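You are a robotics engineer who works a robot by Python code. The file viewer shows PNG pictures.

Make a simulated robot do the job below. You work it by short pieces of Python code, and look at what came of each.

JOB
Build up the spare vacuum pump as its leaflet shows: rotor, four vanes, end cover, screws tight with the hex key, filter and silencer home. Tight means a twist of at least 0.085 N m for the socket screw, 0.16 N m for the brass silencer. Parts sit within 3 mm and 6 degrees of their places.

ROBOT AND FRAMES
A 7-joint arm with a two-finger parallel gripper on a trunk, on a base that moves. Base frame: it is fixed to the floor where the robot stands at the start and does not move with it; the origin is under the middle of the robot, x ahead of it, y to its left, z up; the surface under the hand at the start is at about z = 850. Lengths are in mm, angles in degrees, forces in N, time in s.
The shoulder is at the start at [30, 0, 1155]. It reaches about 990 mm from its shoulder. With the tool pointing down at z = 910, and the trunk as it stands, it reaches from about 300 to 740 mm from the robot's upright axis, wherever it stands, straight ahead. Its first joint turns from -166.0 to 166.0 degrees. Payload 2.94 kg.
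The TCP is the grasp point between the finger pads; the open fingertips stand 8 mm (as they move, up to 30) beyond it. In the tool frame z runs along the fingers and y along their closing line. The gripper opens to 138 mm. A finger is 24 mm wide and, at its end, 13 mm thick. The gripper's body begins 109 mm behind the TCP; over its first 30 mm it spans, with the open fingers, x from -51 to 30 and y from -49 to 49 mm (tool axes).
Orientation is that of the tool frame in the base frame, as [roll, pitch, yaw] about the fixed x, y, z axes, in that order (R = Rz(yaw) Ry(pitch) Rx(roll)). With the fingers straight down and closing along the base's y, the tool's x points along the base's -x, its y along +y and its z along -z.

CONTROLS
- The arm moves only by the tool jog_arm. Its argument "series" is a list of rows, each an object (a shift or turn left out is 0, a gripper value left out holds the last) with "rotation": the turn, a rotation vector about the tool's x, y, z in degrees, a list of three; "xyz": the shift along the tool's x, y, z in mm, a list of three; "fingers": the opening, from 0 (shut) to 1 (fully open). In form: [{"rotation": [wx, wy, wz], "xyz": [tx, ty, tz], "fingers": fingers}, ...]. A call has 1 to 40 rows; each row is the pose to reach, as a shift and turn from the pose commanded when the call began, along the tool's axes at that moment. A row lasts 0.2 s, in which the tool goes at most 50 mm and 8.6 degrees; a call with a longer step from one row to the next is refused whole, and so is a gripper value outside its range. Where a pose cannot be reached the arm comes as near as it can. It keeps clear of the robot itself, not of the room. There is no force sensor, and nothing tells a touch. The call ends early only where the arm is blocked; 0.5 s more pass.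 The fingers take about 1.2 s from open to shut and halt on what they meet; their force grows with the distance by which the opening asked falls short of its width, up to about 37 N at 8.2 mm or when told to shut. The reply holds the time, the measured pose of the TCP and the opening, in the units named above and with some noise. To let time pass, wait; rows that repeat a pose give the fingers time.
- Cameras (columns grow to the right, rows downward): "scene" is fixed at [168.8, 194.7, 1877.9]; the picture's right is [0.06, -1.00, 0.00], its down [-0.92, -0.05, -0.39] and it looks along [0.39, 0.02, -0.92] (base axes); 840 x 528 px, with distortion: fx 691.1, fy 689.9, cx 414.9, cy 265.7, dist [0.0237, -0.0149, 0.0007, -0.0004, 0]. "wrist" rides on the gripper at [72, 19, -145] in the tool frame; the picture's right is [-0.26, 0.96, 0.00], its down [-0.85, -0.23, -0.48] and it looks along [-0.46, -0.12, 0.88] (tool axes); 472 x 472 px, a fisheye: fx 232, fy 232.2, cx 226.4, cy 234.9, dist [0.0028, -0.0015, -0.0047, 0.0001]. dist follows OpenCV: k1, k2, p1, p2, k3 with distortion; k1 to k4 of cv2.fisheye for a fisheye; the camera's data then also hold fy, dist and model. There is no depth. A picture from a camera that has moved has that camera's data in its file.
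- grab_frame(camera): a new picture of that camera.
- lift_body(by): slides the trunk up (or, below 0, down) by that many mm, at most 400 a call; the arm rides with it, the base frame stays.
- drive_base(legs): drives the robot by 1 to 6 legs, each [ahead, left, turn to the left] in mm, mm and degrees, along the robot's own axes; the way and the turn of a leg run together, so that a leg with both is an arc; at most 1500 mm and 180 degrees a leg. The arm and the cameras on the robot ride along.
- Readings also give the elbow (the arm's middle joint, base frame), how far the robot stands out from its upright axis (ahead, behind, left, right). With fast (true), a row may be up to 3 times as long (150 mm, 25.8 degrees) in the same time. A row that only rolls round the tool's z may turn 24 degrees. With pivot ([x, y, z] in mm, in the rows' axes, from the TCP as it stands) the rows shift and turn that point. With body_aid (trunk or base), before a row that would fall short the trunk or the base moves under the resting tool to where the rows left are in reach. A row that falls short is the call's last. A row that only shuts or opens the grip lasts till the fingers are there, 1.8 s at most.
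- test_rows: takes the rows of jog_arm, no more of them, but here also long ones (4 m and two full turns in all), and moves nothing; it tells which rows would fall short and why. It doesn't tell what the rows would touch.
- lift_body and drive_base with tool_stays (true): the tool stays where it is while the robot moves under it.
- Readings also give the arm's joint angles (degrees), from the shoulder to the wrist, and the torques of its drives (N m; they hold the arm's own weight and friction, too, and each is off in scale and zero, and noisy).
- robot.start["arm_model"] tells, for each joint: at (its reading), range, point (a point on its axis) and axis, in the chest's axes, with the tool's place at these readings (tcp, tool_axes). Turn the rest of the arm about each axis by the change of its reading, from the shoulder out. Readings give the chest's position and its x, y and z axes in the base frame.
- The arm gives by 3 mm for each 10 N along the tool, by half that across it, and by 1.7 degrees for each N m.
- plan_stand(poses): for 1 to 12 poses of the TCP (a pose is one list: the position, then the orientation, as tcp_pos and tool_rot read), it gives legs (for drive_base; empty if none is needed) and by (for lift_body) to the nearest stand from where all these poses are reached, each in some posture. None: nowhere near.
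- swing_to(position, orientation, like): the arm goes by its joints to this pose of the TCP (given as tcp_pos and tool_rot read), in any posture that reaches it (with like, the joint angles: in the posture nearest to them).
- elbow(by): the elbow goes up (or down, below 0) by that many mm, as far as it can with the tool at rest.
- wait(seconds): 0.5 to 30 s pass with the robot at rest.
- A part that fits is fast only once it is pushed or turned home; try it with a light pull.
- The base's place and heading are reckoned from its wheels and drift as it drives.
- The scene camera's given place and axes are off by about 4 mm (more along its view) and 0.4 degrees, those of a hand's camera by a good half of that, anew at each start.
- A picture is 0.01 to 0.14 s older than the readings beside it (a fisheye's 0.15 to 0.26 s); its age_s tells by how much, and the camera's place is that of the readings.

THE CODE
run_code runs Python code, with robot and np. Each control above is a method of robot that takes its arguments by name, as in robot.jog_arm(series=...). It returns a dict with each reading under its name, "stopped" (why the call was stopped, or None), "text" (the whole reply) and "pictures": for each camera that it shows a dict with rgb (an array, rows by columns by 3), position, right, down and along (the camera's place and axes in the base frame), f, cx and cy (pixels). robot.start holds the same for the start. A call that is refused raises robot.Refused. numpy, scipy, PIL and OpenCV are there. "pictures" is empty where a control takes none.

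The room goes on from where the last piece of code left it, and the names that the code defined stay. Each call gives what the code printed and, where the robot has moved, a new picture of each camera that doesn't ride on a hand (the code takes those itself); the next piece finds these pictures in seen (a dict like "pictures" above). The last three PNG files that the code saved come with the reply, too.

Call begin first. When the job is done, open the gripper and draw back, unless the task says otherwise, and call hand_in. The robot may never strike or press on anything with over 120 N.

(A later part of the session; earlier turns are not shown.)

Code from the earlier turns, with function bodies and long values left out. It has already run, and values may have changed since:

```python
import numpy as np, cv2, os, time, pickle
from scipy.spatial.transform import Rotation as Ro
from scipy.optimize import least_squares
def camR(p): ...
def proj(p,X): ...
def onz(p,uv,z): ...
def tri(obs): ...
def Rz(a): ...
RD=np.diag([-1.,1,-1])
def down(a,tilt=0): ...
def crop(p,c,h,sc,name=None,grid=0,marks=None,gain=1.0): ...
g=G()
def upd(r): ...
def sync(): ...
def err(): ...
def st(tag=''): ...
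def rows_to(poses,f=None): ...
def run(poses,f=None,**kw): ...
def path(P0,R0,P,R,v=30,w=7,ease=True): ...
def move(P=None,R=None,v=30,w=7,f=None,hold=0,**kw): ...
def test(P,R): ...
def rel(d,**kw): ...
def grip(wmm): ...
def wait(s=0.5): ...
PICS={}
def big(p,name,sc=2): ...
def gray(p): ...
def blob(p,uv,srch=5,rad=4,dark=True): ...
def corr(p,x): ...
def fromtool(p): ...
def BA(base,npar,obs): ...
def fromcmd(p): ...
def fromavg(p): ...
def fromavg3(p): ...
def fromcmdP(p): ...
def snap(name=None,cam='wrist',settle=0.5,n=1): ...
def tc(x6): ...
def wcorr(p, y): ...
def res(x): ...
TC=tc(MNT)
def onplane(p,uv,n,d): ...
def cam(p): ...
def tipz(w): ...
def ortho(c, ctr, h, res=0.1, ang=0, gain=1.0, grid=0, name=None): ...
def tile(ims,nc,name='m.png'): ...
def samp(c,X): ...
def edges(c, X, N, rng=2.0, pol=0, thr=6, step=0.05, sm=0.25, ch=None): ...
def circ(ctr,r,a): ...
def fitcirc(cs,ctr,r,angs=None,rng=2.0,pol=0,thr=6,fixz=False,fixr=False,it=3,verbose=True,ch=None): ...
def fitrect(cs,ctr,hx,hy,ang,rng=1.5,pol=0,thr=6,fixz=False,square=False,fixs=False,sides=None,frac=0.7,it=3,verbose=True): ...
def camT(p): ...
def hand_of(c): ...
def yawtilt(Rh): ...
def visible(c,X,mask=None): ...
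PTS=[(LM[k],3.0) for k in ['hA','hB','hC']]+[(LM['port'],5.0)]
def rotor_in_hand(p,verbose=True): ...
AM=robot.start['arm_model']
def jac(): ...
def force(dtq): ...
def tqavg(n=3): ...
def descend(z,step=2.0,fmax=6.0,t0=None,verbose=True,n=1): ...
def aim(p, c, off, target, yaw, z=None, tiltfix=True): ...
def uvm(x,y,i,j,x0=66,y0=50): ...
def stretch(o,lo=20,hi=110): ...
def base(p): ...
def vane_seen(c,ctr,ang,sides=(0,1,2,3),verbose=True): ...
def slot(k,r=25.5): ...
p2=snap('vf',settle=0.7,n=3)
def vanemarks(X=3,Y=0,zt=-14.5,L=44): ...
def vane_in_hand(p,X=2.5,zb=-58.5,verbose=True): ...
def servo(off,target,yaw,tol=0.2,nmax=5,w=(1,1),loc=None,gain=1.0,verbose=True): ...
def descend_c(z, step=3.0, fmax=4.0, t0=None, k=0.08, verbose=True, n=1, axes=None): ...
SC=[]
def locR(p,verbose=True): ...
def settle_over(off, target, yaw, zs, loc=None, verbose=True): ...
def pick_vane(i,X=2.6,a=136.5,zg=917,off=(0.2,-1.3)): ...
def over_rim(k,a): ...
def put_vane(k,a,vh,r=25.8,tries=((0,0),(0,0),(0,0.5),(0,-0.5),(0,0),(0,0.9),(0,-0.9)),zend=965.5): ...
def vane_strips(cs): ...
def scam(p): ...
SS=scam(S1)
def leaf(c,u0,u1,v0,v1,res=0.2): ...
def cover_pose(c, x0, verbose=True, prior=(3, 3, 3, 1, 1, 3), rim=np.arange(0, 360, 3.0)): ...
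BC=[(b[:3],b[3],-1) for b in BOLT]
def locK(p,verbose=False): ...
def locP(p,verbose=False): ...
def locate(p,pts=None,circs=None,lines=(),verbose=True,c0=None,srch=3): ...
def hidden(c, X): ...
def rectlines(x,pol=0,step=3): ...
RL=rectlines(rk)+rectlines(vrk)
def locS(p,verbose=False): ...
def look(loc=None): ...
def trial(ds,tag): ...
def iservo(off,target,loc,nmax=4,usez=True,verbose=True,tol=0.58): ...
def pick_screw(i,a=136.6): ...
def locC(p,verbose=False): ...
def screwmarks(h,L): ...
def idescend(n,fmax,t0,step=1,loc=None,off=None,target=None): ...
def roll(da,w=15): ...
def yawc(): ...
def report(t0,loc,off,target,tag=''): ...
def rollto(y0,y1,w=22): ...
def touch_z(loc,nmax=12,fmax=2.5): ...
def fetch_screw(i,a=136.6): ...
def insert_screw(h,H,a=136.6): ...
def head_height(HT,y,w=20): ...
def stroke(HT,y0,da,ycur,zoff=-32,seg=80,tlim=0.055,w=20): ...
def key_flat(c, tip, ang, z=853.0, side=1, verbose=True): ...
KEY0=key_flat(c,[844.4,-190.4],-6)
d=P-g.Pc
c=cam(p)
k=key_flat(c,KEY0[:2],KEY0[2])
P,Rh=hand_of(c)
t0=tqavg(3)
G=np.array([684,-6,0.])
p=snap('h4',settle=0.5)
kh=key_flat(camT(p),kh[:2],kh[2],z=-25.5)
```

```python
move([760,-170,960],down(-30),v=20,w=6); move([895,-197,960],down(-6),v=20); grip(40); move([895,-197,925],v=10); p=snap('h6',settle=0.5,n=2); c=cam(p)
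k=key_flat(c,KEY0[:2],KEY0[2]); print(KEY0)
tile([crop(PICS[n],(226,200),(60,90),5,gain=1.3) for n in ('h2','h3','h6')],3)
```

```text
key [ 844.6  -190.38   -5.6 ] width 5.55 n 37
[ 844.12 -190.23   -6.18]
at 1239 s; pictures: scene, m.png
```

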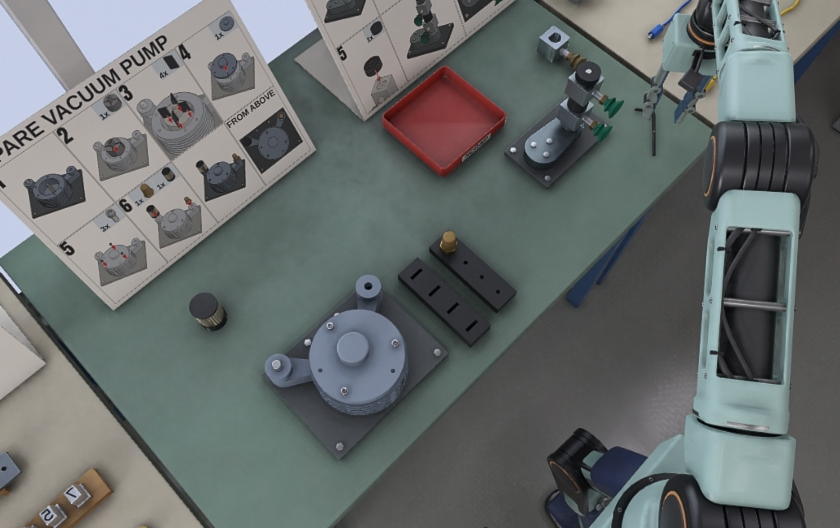

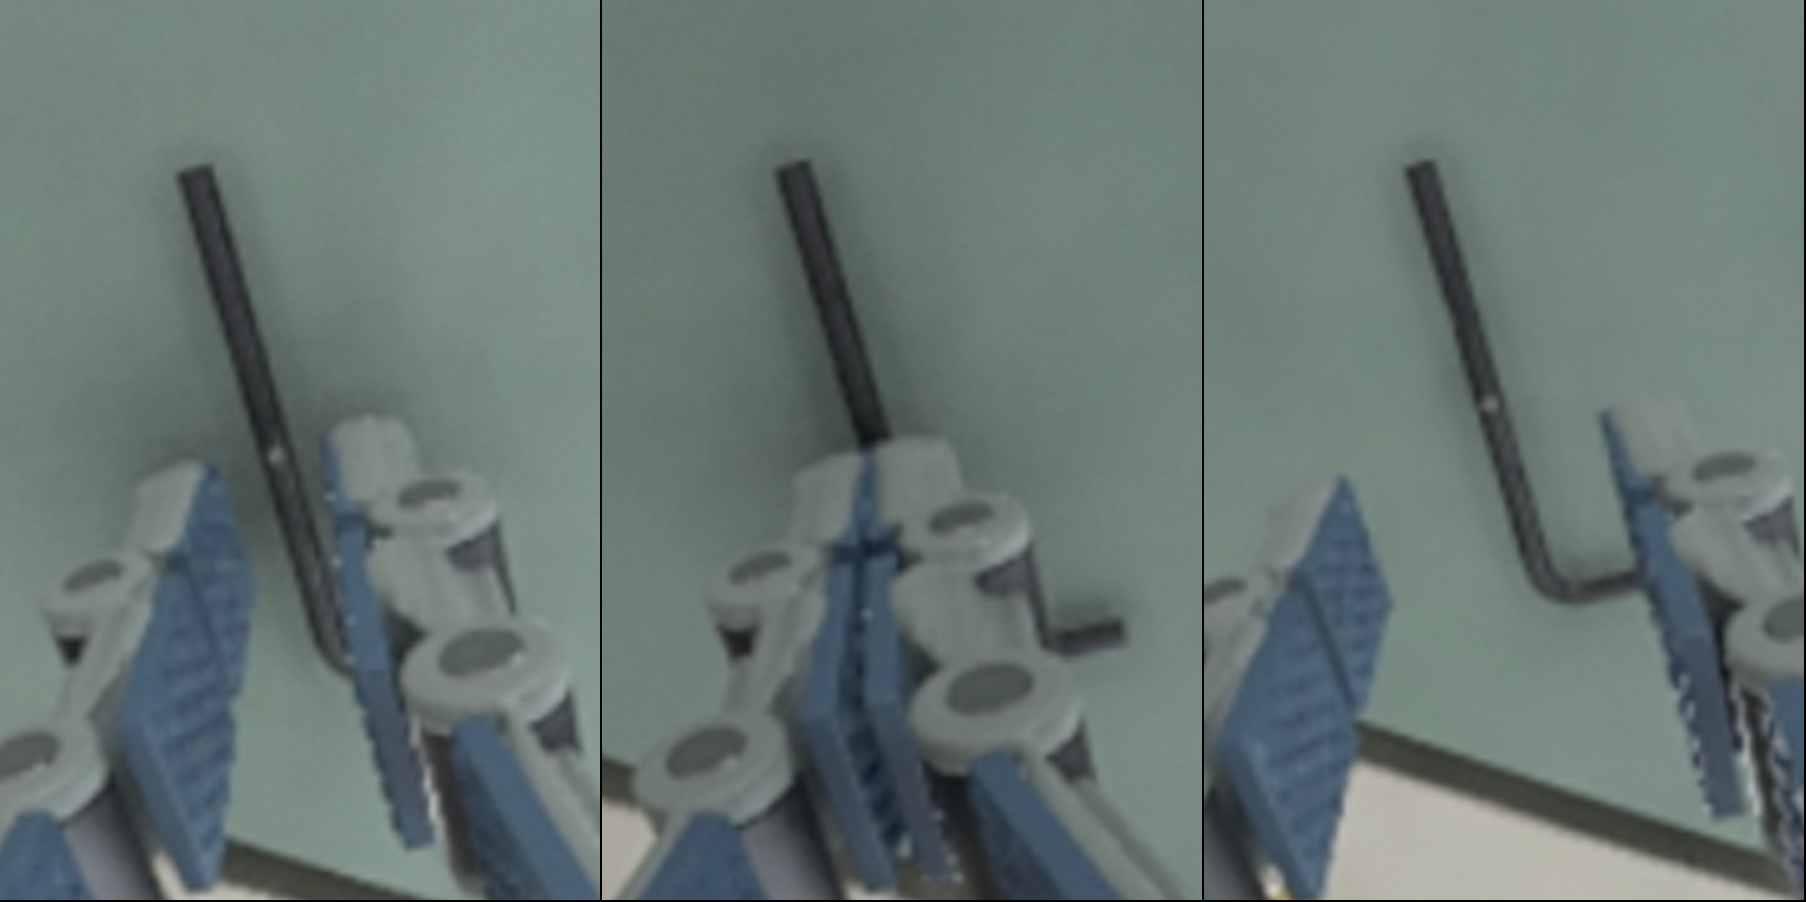

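```python
def grab_flat(k,along=57,w0=9.5,fpress=5.5):
    p=snap('t',settle=0.5); c=cam(p); k=key_flat(c,k[:2],k[2]); P,Rh=hand_of(c); d=P-g.Pc
    G=np.r_[k[:2],0]+Rz(k[2])@[along,0,0]
    grip(16); move([G[0]-d[0],G[1]-d[1],888],down(k[2]),v=6)
    for i in range(2):
        p=snap('h2',settle=0.5); c=cam(p); k=key_flat(c,k[:2],k[2]); P,Rh=hand_of(c); G=np.r_[k[:2],853]+Rz(k[2])@[along,0,0]; e=G-P; print('grip point in hand',Rh.T@e)
        if abs((Rh.T@e)[1])<0.6: break
        rel(np.r_[np.round(e[:2]),0])
    grip(w0); t0=tqavg(3); rel([0,0,-5],v=3); hit=idescend(9,fpress,t0); pose=(g.Pc.copy(),g.Rc.copy())
    grip(0); print('w',g.w,force(tqavg(1)-t0)); return pose,t0
KEYPICK,t0=grab_flat(k)
rel([0,0,12],v=3); p=snap('h3',settle=0.5); print(g.w,force(tqavg(1)-t0))
crop(p,(226,200),(80,90),5,'m.png',gain=1.3);
```

```text
key [ 844.51 -190.33   -5.6 ] width 5.55 n 37
key [ 843.28 -190.02   -5.57] width 5.50 n 27
grip point in hand [  0.85  -0.47 -34.04]
  z 882.0 F [-0.02  0.06 -0.2 ] 
  z 881.0 F [-0.04 -0.03 -0.03] 
  z 880.0 F [-0.05 -0.09  0.24] 
  z 879.0 F [-0.06 -0.05  2.29] 
  z 878.0 F [-0.23 -0.03  3.87] 
  z 877.0 F [-0.5  -0.04  5.79] 
w 6.3 [-0.65 -0.75  5.27]
6.3 [-0.06  0.08  0.03]
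at 1255 s; pictures: scene, m.png
```

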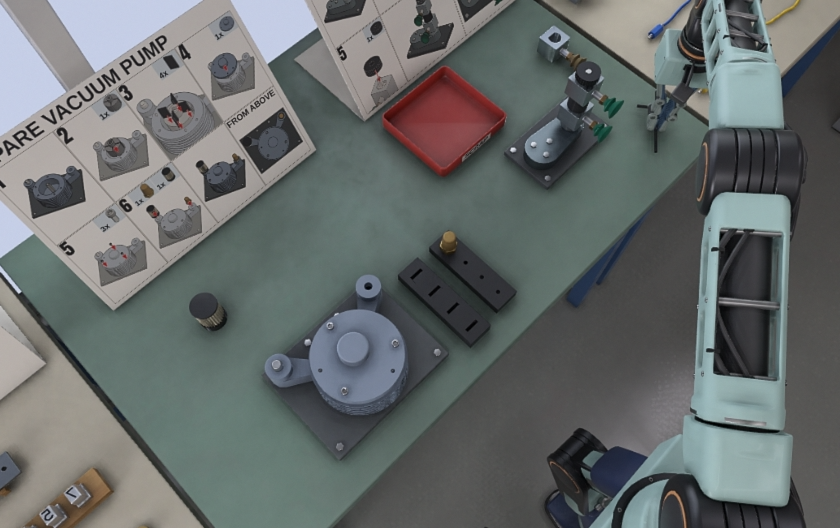

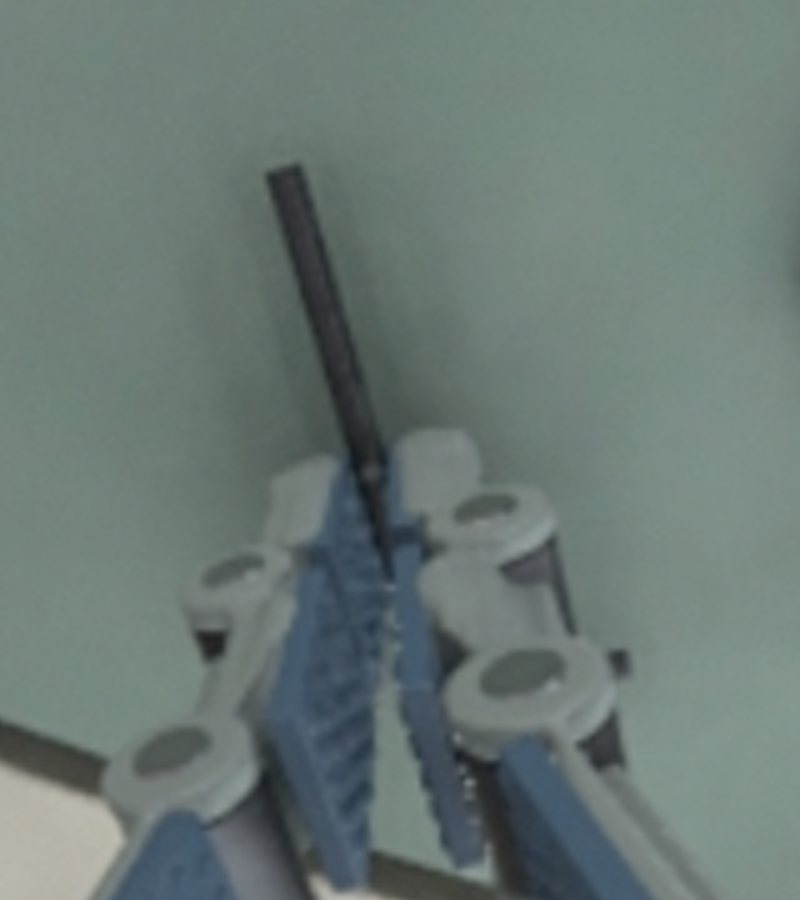

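```python
rel([0,0,50],v=10); move([760,-175,950],v=20); G=np.array([684,-6,0.]); 
move([G[0],G[1],950],down(-80),v=20,w=6); p=snap('h4',settle=0.5); st(); assert g.w>4
move([G[0],G[1],885],v=10); t0=tqavg(3); hit=idescend(9,1.2,t0); grip(14); move([G[0],G[1],925],v=6); grip(70); p2=snap('h5',settle=0.5,n=2); st(); c=cam(p2)
k=key_flat(c,G+Rz(-80)@[-56,0,0],-80)
tile([crop(q,(236,200),(110,110),4,gain=1.3) for q in (p,p2)],2)
```

```text
t 1263.5 P [685.4  -4.9 950.2] rpy [179.9, -0.3, 100.0] w 6.3 e [1.4 1.1 0.2] [ 0.31 -0.05 -0.  ] q [ 11.8  33.3 -29.9 106.1  22.6  46.5  73.8] tq [ -0.27 -16.12  -2.91  -6.36   0.     0.    -0.03] cz 1154.7 
  z 884.0 F [ 0.09 -0.08  0.33] 
  z 883.0 F [0.11 0.11 0.38] 
  z 882.0 F [-0.02 -0.07  0.28] 
  z 881.0 F [0.03 0.04 0.06] 
  z 880.0 F [-0.09 -0.03  0.2 ] 
  z 879.0 F [0.08 0.07 0.18] 
  z 878.0 F [-0.04 -0.06 -0.33] 
  z 877.0 F [0.21 1.34 2.23] 
 t 1284.8 P [685.6  -5.5 922.2] rpy [-179.9, 0.1, 100.0] w 70.0 e [ 1.6  0.5 -2.8] [-0.12  0.08 -0.  ] q [ 12.4  36.  -28.9 106.8  24.1  43.3  72.7] tq [ -0.25 -16.63  -3.02  -5.79   0.03   0.01  -0.01] cz 1154.7 
Traceback (most recent call last):
  File "code80", line 5, in <module>
    k=key_flat(c,G+Rz(-80)@[-56,0,0],-80)
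  File "code76", line 9, in key_flat
    ok=Ys[0][1]&Ys[1][1]; mid=(Ys[0][0]+Ys[1][0])/2; k=np.polyfit(t[ok],mid[ok],1); wd=np.median((Ys[0][0]-Ys[1][0])[ok])
                                                       ~~~~~~~~~~^^^^^^^^^^^^^^^^^
TypeError: expected non-empty vector for x
at 1285 s; pictures: scene
```

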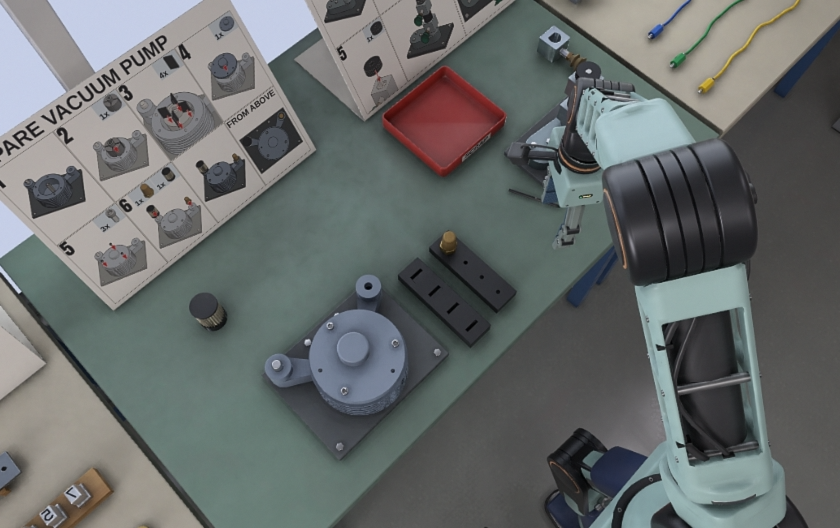

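```python
p3=snap('h7',settle=0.5,n=2)
tile([crop(q,(236,200),(180,170),2,gain=1.3) for q in (PICS['h4'],p2,p3)],3)
print(onz(SS,(509,190),853))
```

```text
[763.61  59.65 853.  ]
at 1286 s; pictures: scene
```

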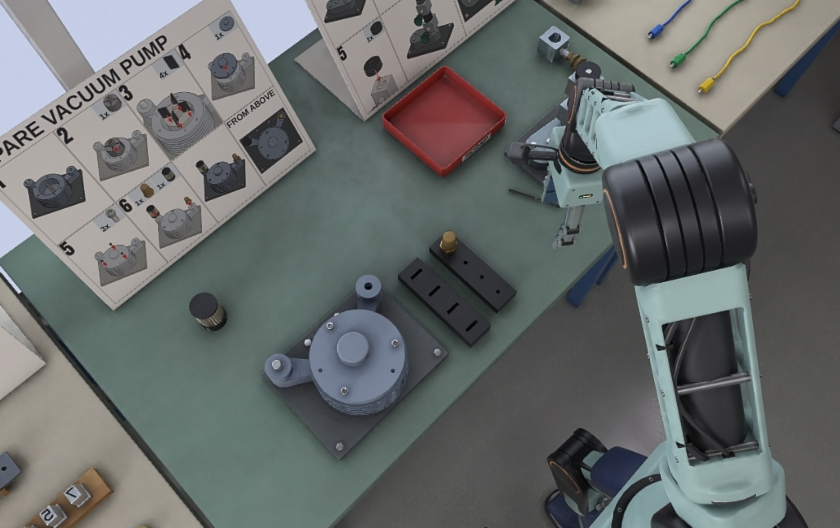

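```python
tile([crop(q,(236,200),(180,170),2.5,gain=1.3) for q in (PICS['h4'],p2)],2)
```

```text
at 1286 s; pictures: m.png
```

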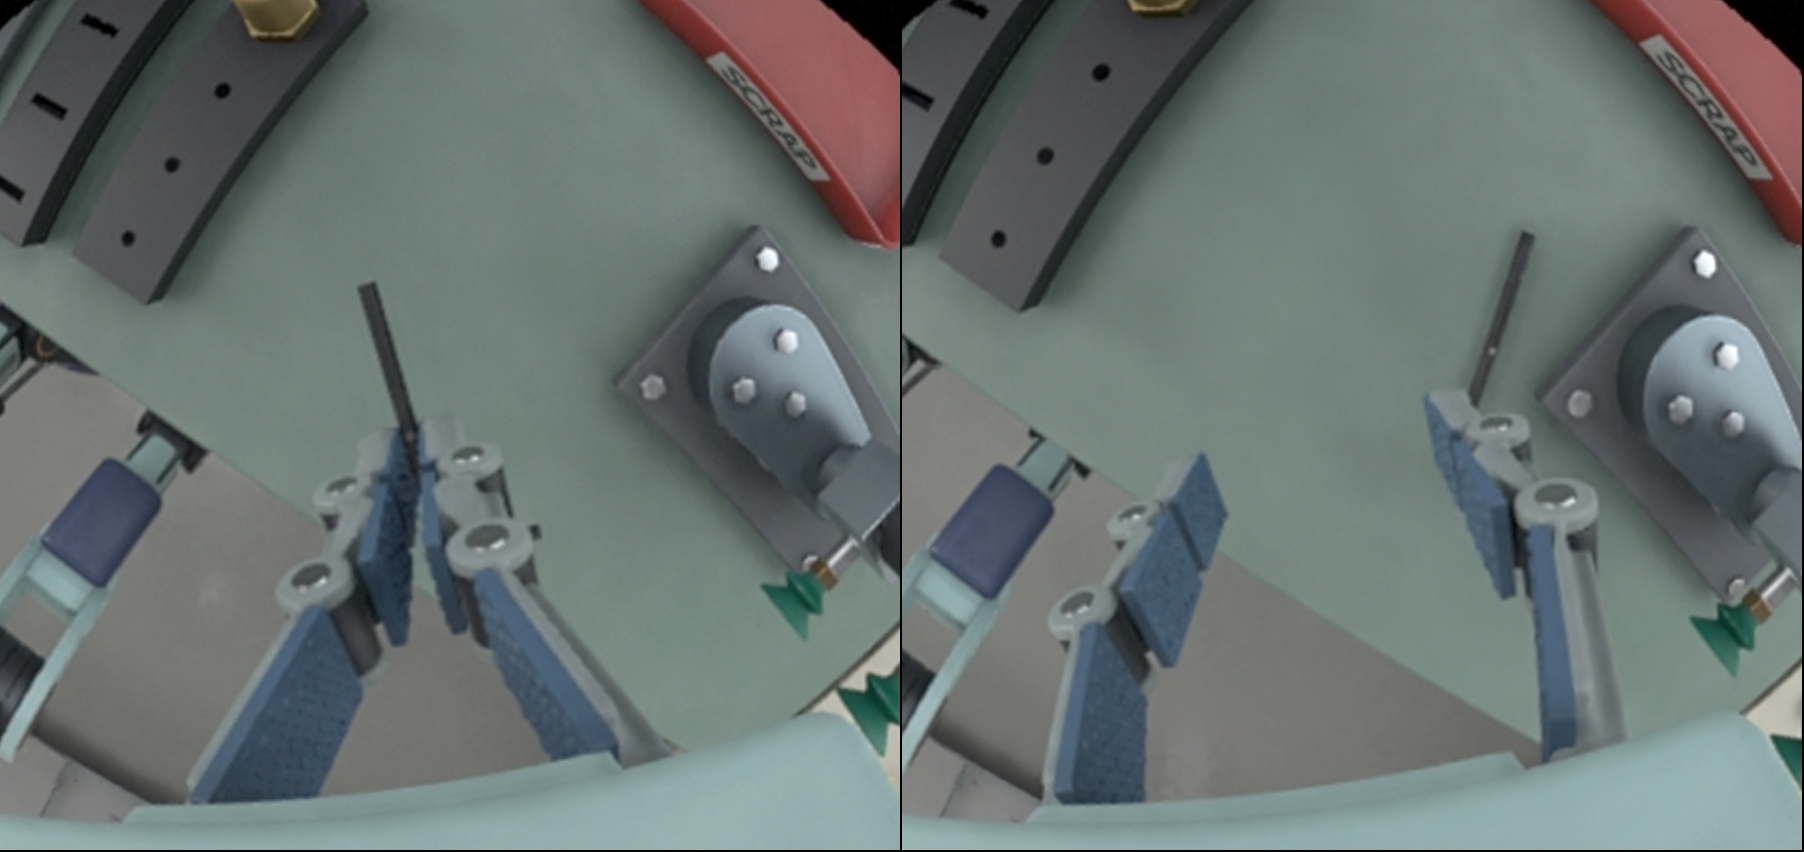

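```python
move([684,-6,950],v=10); move([735,-5,950],down(-100),v=15); grip(100); p=snap('h8',settle=0.5,n=2); c=cam(p); st()
tile([crop(p,(236,200),(130,130),3.3,gain=1.3),ortho(c,[750,10,853],80,res=0.186,grid=10,gain=1.3)],2)
```

```text
t 1290.9 P [736.6  -4.1 949. ] rpy [-179.9, -0.3, 79.9] w 100.1 e [ 1.6  0.9 -1. ] [ 0.31  0.05 -0.1 ] q [ 12.2  41.  -33.9  94.6  27.5  53.   90.9] tq [ -0.31 -18.23  -4.01  -6.35   0.05  -0.01  -0.01] cz 1154.7
at 1291 s; pictures: scene, m.png
```

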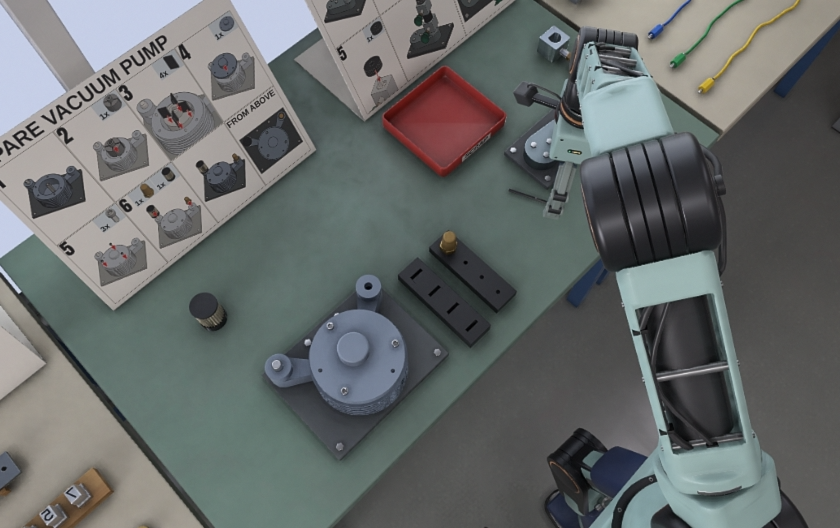

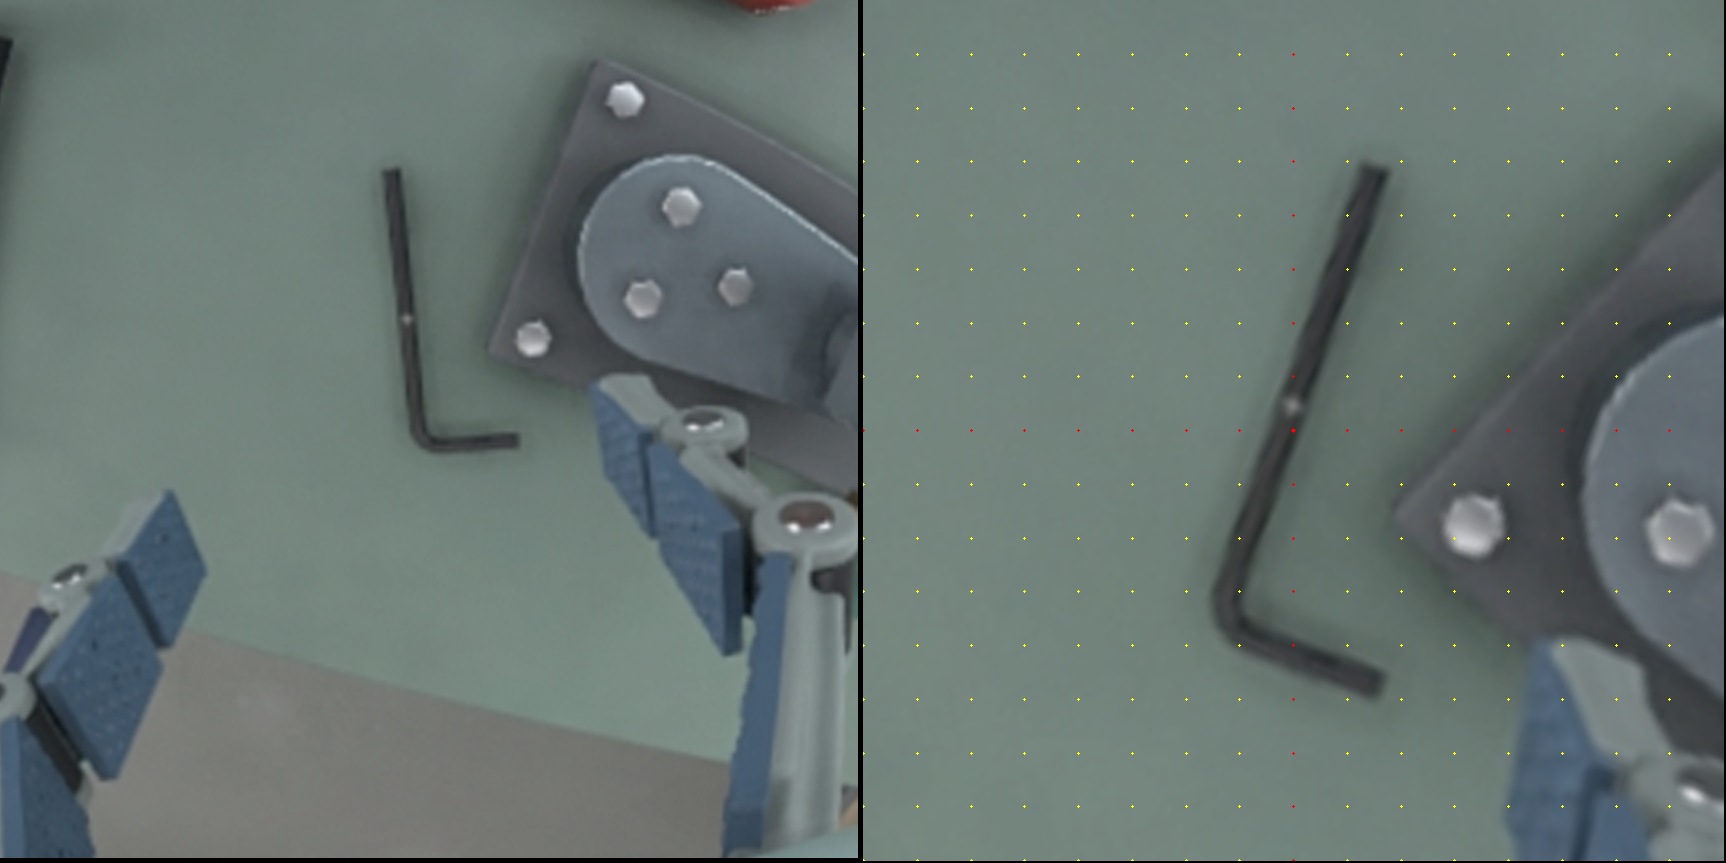

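```python
k=key_flat(c,[765.3,59],-109); a=k[2]; R=down(a,40); CN=np.array([-12,0,29.0])
G=np.r_[k[:2],850.3]+Rz(a)@[73,0,0]; T=G-R@CN; print(T,test(T,R))
grip(30); move(T+[0,0,70],R,w=5); move(T+[0,0,22],v=8); grip(16)
p=snap('h9',settle=0.5,n=2); st(); c=cam(p); k2=key_flat(c,k[:2],k[2]); P,Rh=hand_of(c); cn=P+Rh@RD@CN; print('corner vs key',Rz(a).T@(cn-np.r_[k2[:2],850.3]),'yaw',np.degrees(np.arctan2(-Rh[0,1],Rh[1,1])))
crop(p,(226,200),(110,110),4,'m.png',gain=1.3);
```

```text
key [ 765.44   59.22 -109.38] width 5.55 n 37
[738.08 -18.56 880.23] every row is in reach
 t 1298.5 P [739.9 -18.3 902.7] rpy [-179.8, -40.0, 70.7] w 15.7 e [1.82 0.26 0.47] [0.05 0.14 0.21] q [ 47.8  43.  -11.1 108.   72.1  50.   41.6] tq [ -0.19 -18.55  -0.74  -4.98   0.61   0.93  -0.01] cz 1154.7 
key [ 766.84   60.74 -109.24] width 5.75 n 18
corner vs key [75.02 -0.35 21.99] yaw -109.21189393050011
at 1299 s; pictures: scene, m.png
```

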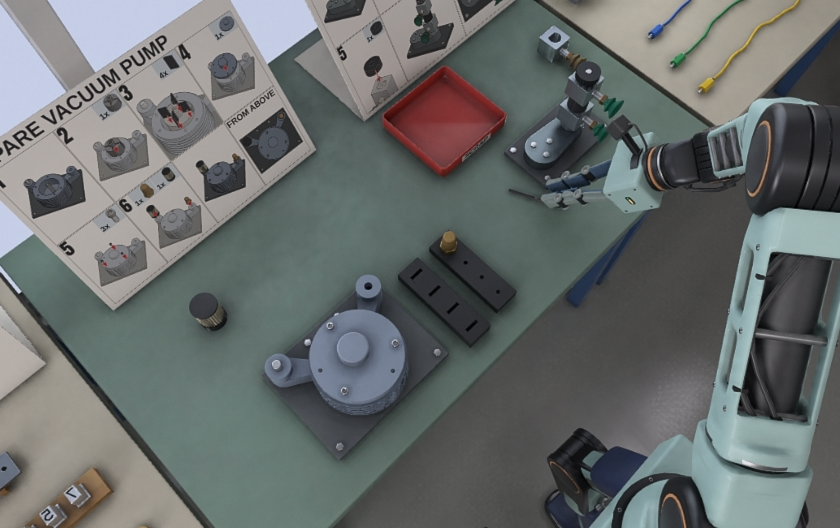

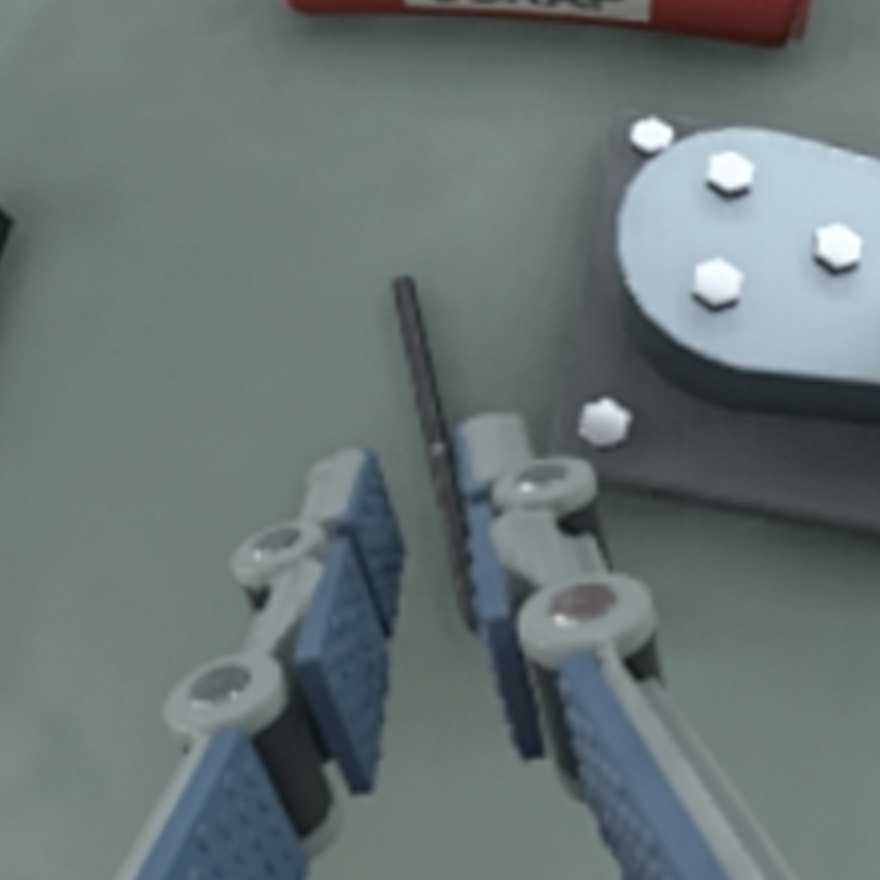

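```python
rel([0,1,-15],v=5); grip(10); p=snap('h9',settle=0.5); c=cam(p); k2=key_flat(c,k2[:2],k2[2]); P,Rh=hand_of(c); cn=P+Rh@RD@CN; print('corner vs key',Rz(a).T@(cn-np.r_[k2[:2],850.3]))
t0=tqavg(3); rel([0,0,-3],v=3); hit=idescend(9,4.5,t0)
p=snap('h10',settle=0); c=cam(p); k2=key_flat(c,k2[:2],k2[2]); P,Rh=hand_of(c); cn=P+Rh@RD@CN; print('corner vs key',Rz(a).T@(cn-np.r_[k2[:2],850.3]))
grip(0); print('w',g.w,force(tqavg(1)-t0)); pg=snap('h11',settle=0); KG=(g.Pc.copy(),g.Rc.copy())
rel([0,0,15],v=3); p=snap('h12',settle=0.5,n=2); print(g.w,force(tqavg(1)-t0))
tile([crop(q,(226,200),(70,100),4.5,gain=1.3) for q in (PICS['h10'],pg,p)],3)
```

```text
key [ 767.47   60.47 -109.14] width 5.75 n 21
corner vs key [73.   -1.05  5.19]
  z 883.2 F [ 0.07  0.16 -0.04] 
  z 882.2 F [ 0.11  0.23 -0.16] 
  z 881.2 F [ 0.03 -0.08 -0.01] 
  z 880.2 F [0.01 1.15 1.99] 
  z 879.2 F [0.16 1.02 2.93] 
  z 878.2 F [-1.74  0.5   5.6 ] 
key [ 766.39   59.78 -109.4 ] width 5.72 n 22
corner vs key [72.09 -0.98 -1.87]
w 6.6 [0.29 0.48 4.61]
6.6 [-0.23 -0.21  0.06]
at 1314 s; pictures: scene, m.png
```

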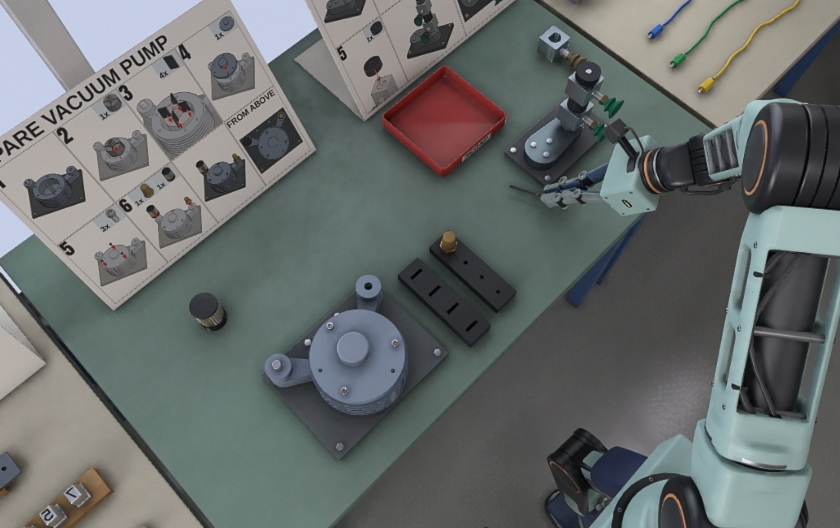

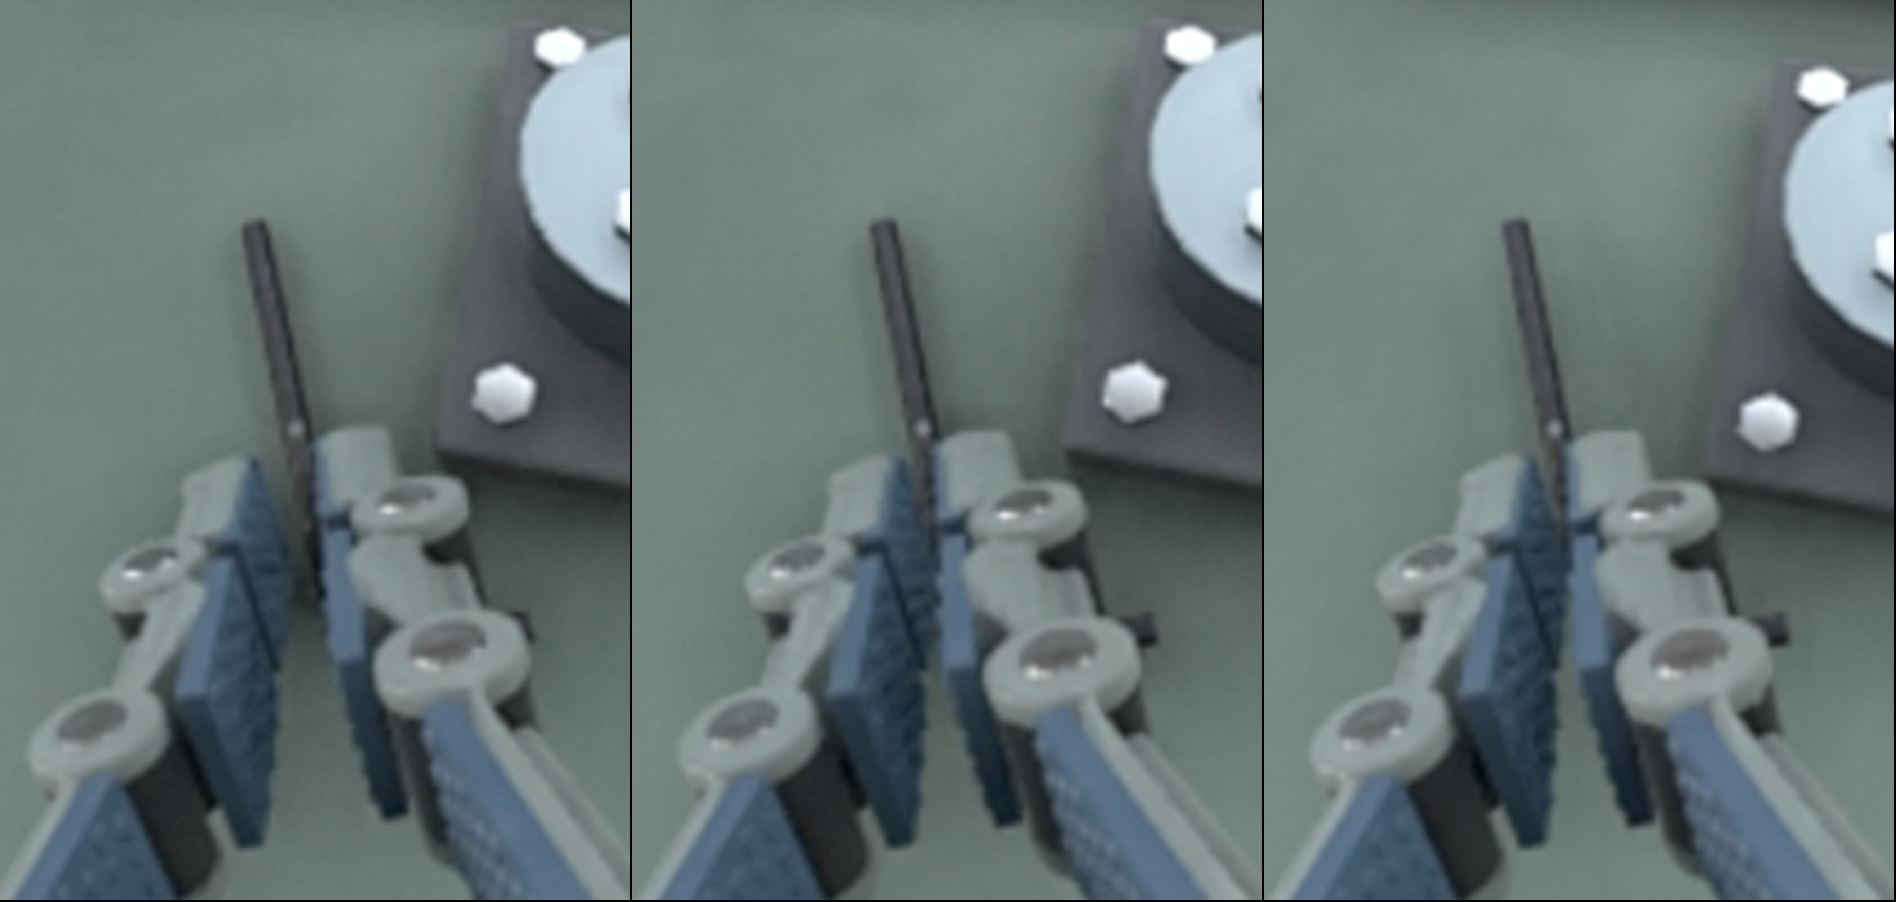

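```python
dK=np.array([np.cos(np.radians(40)),0,np.sin(np.radians(40))]); upK=np.array([dK[2],0,-dK[0]]); KK=np.array([-12,0,28.8])+2.5*upK; tipK=KK+72.3*dK
print(tipK,proj(TC,[tipK,tipK-47*dK+2.5*upK]))
move(g.Pc+[-30,0,100],v=15); move([650,10,1030],v=15); st()
R1=g.Rc@Rz(-90); R2=g.Rc@Rz(-179.9)
print(robot.test_rows(series=rows_to([(g.Pc,R1),(g.Pc,R2),(np.array([600,50,1000.]),down(105,-50)),(np.array([578,75,925.]),down(105,-50))]))['text'])
```

```text
[44.99  0.   73.36] [[210.79 149.95]
 [219.97 195.08]]
 t 1318.1 P [ 653.1   10.3 1028.6] rpy [-179.8, -40.1, 70.7] w 6.6 e [ 3.1  0.3 -1.4] [0.15 0.11 0.21] q [ 41.9  17.  -14.5 125.1  62.8  50.7  53.6] tq [ -0.57 -12.71  -0.39  -6.32   0.79   0.71   0.02] cz 1154.7 
would fall short: row 3, 4 (row 3: joint 6, 7 at its end (1 is at the shoulder); short by 6.0 mm and 26.0 degrees; another posture of the arm reaches the last pose; with body_aid the robot looks for a place from which the rows are in reach)
at 1318 s; pictures: scene
```

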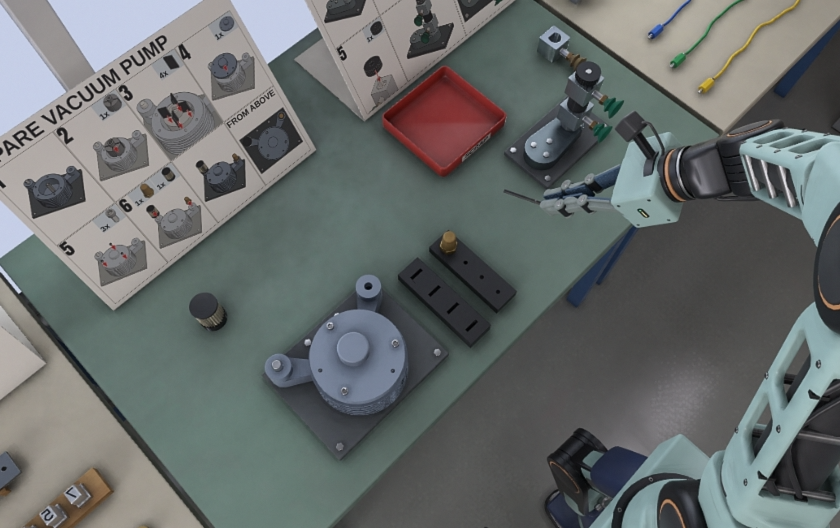

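```python
for hi in (0,1):
  for aa in (71,80,90,100,120):
    R=down(aa,-50); Hh=np.r_[SC[hi][:2],868.4]; T=Hh-R@tipK
    print(hi,aa,robot.test_rows(series=rows_to([(g.Pc,R1),(g.Pc,R2),(T+[0,0,70],R),(T-[0,0,17],R)]))['text'][:150])
print(g.Rc@Rz(180)@RD.T, down(71,-40)@RD.T)
```

```text
0 71 would fall short: row 3, 4 (row 3: joint 7 at its end (1 is at the shoulder); short by 11.0 mm and 39.0 degrees; another posture of the arm reaches th
0 80 would fall short: row 3, 4 (row 3: joint 7 at its end (1 is at the shoulder); short by 9.0 mm and 37.0 degrees; another posture of the arm reaches the
0 90 would fall short: row 3, 4 (row 3: joint 6, 7 at its end (1 is at the shoulder); short by 8.0 mm and 32.0 degrees; another posture of the arm reaches 
0 100 would fall short: row 3, 4 (row 3: joint 6, 7 at its end (1 is at the shoulder); short by 7.0 mm and 28.0 degrees; another posture of the arm reaches 
0 120 would fall short: row 3, 4 (row 3: joint 6, 7 at its end (1 is at the shoulder); short by 5.0 mm and 20.0 degrees; another posture of the arm reaches 
1 71 would fall short: row 3, 4 (row 3: joint 7 at its end (1 is at the shoulder); short by 12.0 mm and 44.0 degrees; another posture of the arm reaches th
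1 80 would fall short: row 3, 4 (row 3: joint 7 at its end (1 is at the shoulder); short by 11.0 mm and 42.0 degrees; another posture of the arm reaches th
1 90 would fall short: row 3, 4 (row 3: joint 7 at its end (1 is at the shoulder); short by 10.0 mm and 39.0 degrees; another posture of the arm reaches th
1 100 would fall short: row 3, 4 (row 3: joint 6, 7 at its end (1 is at the shoulder); short by 9.0 mm and 34.0 degrees; another posture of the arm reaches 
1 120 would fall short: row 3, 4 (row 3: joint 6, 7 at its end (1 is at the shoulder); short by 7.0 mm and 26.0 degrees; another posture of the arm reaches 
[[ 0.25 -0.94 -0.21]
 [ 0.72  0.33 -0.61]
 [ 0.64  0.    0.77]] [[ 0.25 -0.95 -0.21]
 [ 0.72  0.33 -0.61]
 [ 0.64  0.    0.77]]
at 1318 s; pictures: scene
```

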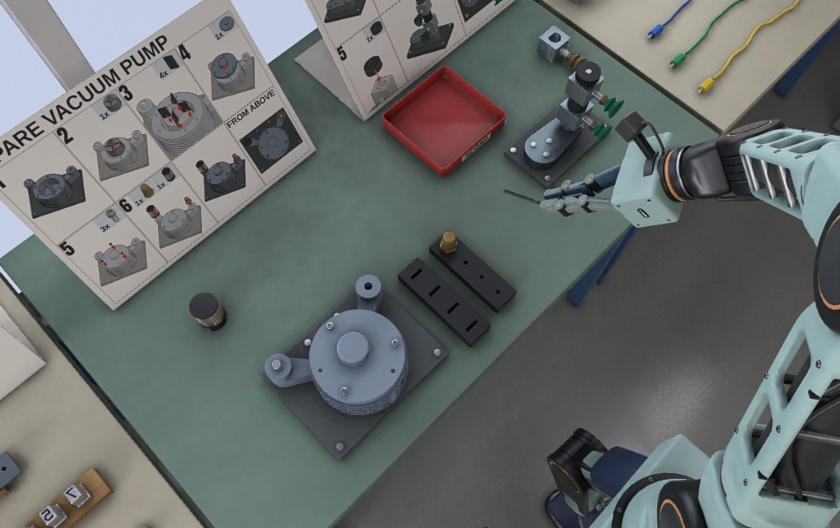

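```python
def fk(q):
    ch=np.array(g.r['chest position']); CA=np.array(g.r['chest axes']).T; Rm=np.eye(3); t=np.zeros(3); pt=[]
    for i in range(7):
        a_=Rm@np.array(AM['axis'][i]); p_=Rm@np.array(AM['point'][i])+t; pt.append(ch+CA@p_)
        dR=Ro.from_rotvec(a_/np.linalg.norm(a_)*(q[i]-AM['at'][i]),degrees=True).as_matrix(); Rm=dR@Rm; t=dR@(t-p_)+p_
    return ch+CA@(Rm@np.array(AM['tcp'])+t),CA@Rm@np.array(AM['tool_axes']).T,np.array(pt)
def ik(P,R,q0):
    q=np.array(q0,float); P0,R0,_=fk(q)
    for Pi,Ri in path(P0,R0,np.array(P,float),R,v=20,w=5,ease=False):
        qs=q.copy()
        s=least_squares(lambda x:np.r_[fk(x)[0]-Pi,5*Ro.from_matrix(fk(x)[1]@Ri.T).as_rotvec(degrees=True),0.05*(x-qs)],q); q=s.x
    return q
print(fk(g.q)[0],g.P)
for hi in (0,1):
  for aa in (80,100,120):
    R=down(aa,-50); Hh=np.r_[SC[hi][:2],868.4]; T=Hh-R@tipK; Ru=R@Rz(180)
    q=ik(T+[0,0,110],Ru,g.q); q2=ik(T,Ru,q)
    ps=[(T+[0,0,110],Ru)]+[(T+[0,0,110],Ru@Rz(x)) for x in (60,120,180)]+[(T-[0,0,17],R)]
    print(hi,aa,q.round(),q2.round(),robot.test_rows(series=rows_to(ps))['text'][:120])
```

```text
[ 652.65   10.38 1029.02] [ 653.1   10.3 1028.6]
0 80 [ 43.   9. -13. 136.  67.  59.  41.] [ 46.  28. -10. 138.  83.  55.  17.] would fall short: row 4, 5 (row 4: joint 7 at its end (1 is at the shoulder); short by 1.0 mm and 39.0 degrees; another 
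0 100 [ 44.  19. -11. 122.  54.  71.  39.] [ 46.  34.  -8. 123.  62.  63.  23.] would fall short: row 4, 5 (row 4: joint 6, 7 at its end (1 is at the shoulder); short by 1.0 mm and 29.0 degrees; anoth
0 120 [ 43.  28.  -8. 107.  44.  83.  36.] [ 44.  41.  -6. 108.  47.  73.  26.] would fall short: row 4, 5 (row 4: joint 6, 7 at its end (1 is at the shoulder); short by 1.0 mm and 22.0 degrees; anoth
1 80 [ 41.  12. -10. 133.  70.  57.  44.] [ 43.  30.  -8. 134.  85.  54.  21.] would fall short: row 4, 5 (row 4: joint 7 at its end (1 is at the shoulder); short by 0.0 mm and 45.0 degrees; another 
1 100 [ 42.  22.  -9. 117.  56.  70.  42.] [ 44.  36.  -7. 119.  63.  62.  27.] would fall short: row 4, 5 (row 4: joint 6, 7 at its end (1 is at the shoulder); short by 0.0 mm and 35.0 degrees; anoth
1 120 [ 41.  31.  -6. 101.  45.  83.  39.] [ 42.  43.  -5. 103.  48.  73.  29.] would fall short: row 4, 5 (row 4: joint 6, 7 at its end (1 is at the shoulder); short by 1.0 mm and 28.0 degrees; anoth
at 1318 s; pictures: scene
```

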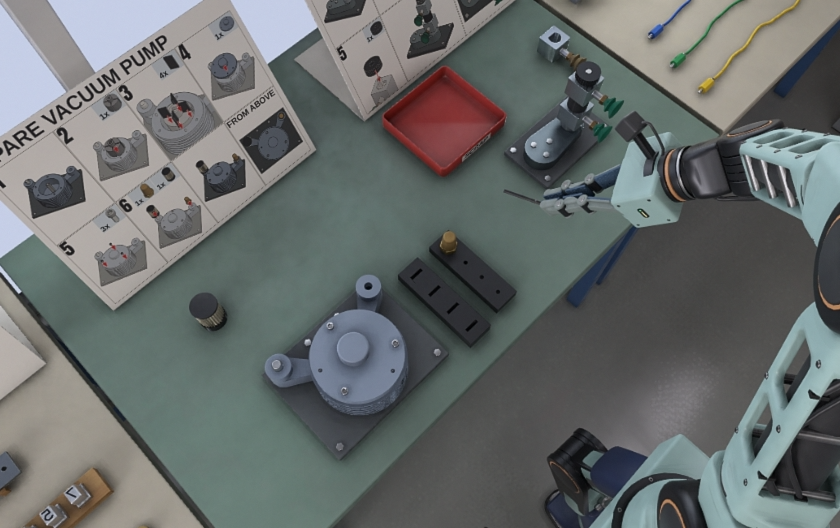

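```python
move(g.Pc,g.Rc@Rz(-90),w=8); move(g.Pc,g.Rc@Rz(-90),w=8); st()
aa=110; R=down(aa,-50); Hh=np.r_[SC[0][:2],868.4]; T=Hh-R@tipK
print(robot.test_rows(series=rows_to([(T+[0,0,70],R),(T-[0,0,17],R)]))['text'])
p=snap('h13',settle=0.5); crop(p,(226,200),(110,110),4,'m.png',gain=1.3,marks=proj(TC,[tipK,tipK-47*dK+2.5*upK]));
```

```text
t 1324.6 P [ 652.8   10.2 1028.1] rpy [179.6, 39.9, -109.5] w 6.6 e [ 2.8  0.2 -1.9] [0.01 0.32 0.14] q [  55.2   16.4    0.6  125.2   59.    46.9 -123.3] tq [ -0.07 -13.26   0.22  -5.8    0.71   0.62   0.  ] cz 1154.7 
every row is in reach
at 1325 s; pictures: scene, m.png
```

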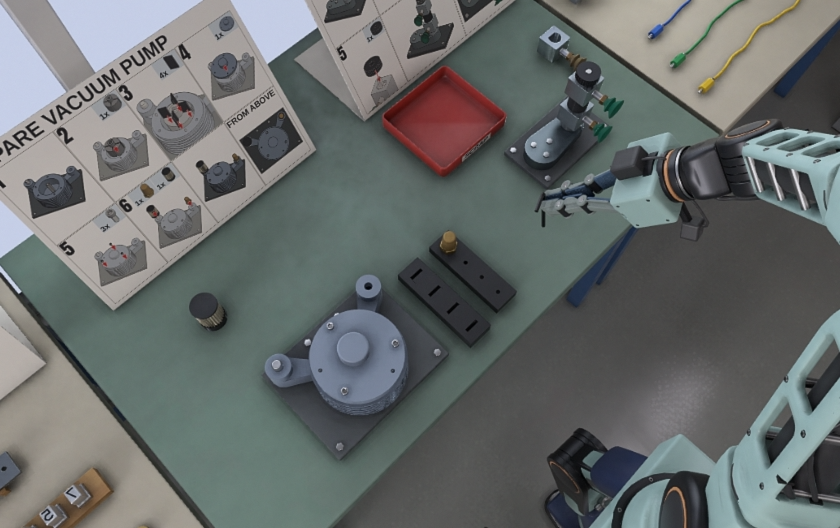

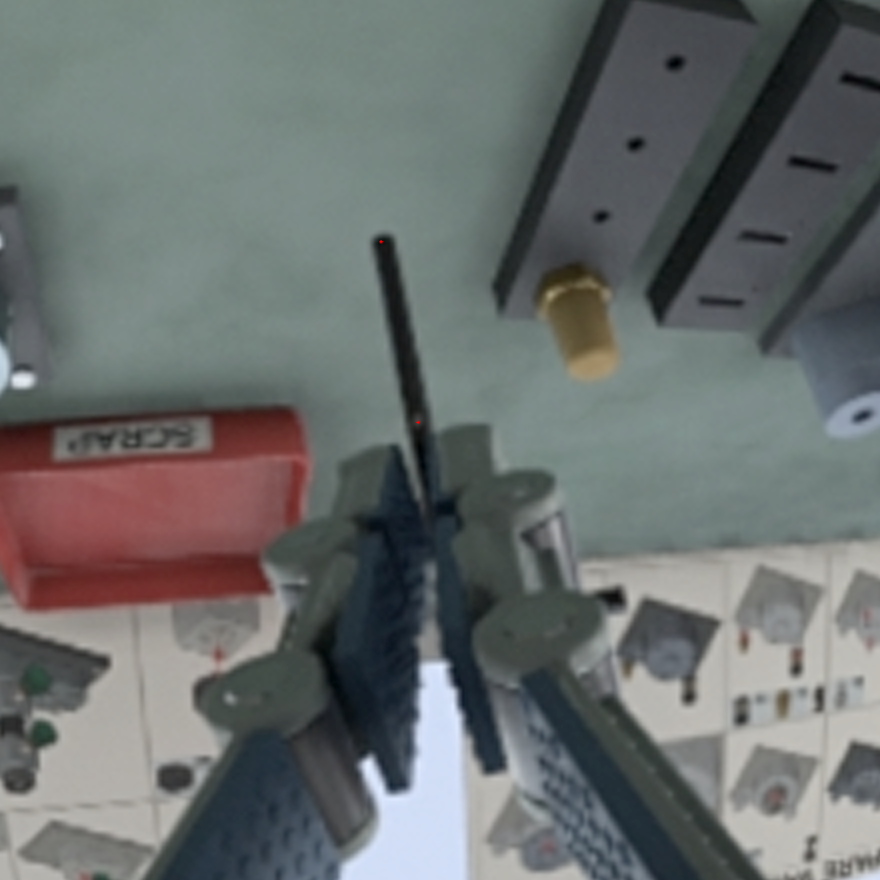

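```python
def camV(p,R):
    q=dict(p); q.pop('_co',None); q['position']=R@TC['position']; q['right'],q['down'],q['along']=camR(TC)@R.T; return q
RV=down(0,40); tv=RV@tipK
def key_slant(p):
    kk=key_flat(camV(p,RV),tv[:2],0,z=tv[2]); return RV.T@np.r_[kk[:2],tv[2]],RV.T@(Rz(kk[2])@[-1,0,0])
print(key_slant(PICS['h11'])); print(key_slant(PICS['h12'])); tK,aK=key_slant(p); print(tK,aK)
RH=[(np.r_[s[:2],868.4],3.3) for s in SC]
def locS(p,verbose=False): return locate(p,pts=[PTS[3]]+RH,circs=[BC[2]],lines=RL,verbose=verbose)
move(T+[0,0,70],R,v=15,w=4); move(T+[-1,-1,12],v=8); p=snap('h14',settle=0.5,n=2); st(); c=locS(p,True); P,Rh=hand_of(c); Rt=Rh@RD
print('tip-hole',P+Rt@tK-Hh,'axis',Rt@aK)
tile([crop(p,(226,170),(110,110),4,gain=1.5,marks=proj(c,[r[0] for r in RH])),crop(p,proj(c,Hh)[0],22,20,gain=1.8,marks=np.vstack([proj(TC,tK),proj(c,Hh)]))],2)
```

```text
key [-83.22   0.46  -0.68] width 5.80 n 22
(array([46.22,  0.46, 74.39]), array([0.77, 0.01, 0.64]))
key [-83.22   0.48  -0.67] width 5.60 n 22
(array([46.22,  0.48, 74.39]), array([0.77, 0.01, 0.64]))
key [-83.27   0.47  -0.67] width 5.13 n 22
[46.26  0.47 74.42] [0.77 0.01 0.64]
 t 1332.0 P [584.3  57.8 960.7] rpy [179.6, 50.1, -70.1] w 6.6 e [ 1.52  1.1  -1.32] [0.01 0.28 0.21] q [  56.7   36.2    6.3  115.    46.8   63.6 -148.6] tq [ -0.25 -15.86   1.31  -4.15   0.61   1.31  -0.02] cz 1154.7 
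locate: holes 3 edge 205 res 0.88 dy [0.16 1.37 0.09 0.19 0.07 0.  ] P-Pc [ 0.47  1.84 -0.36] yaw,tilt 110.06573165169655 [ 15.32 -41.32]
tip-hole [-1.47  0.93 10.13] axis [-0.02 -0.   -1.  ]
at 1332 s; pictures: scene, m.png
```

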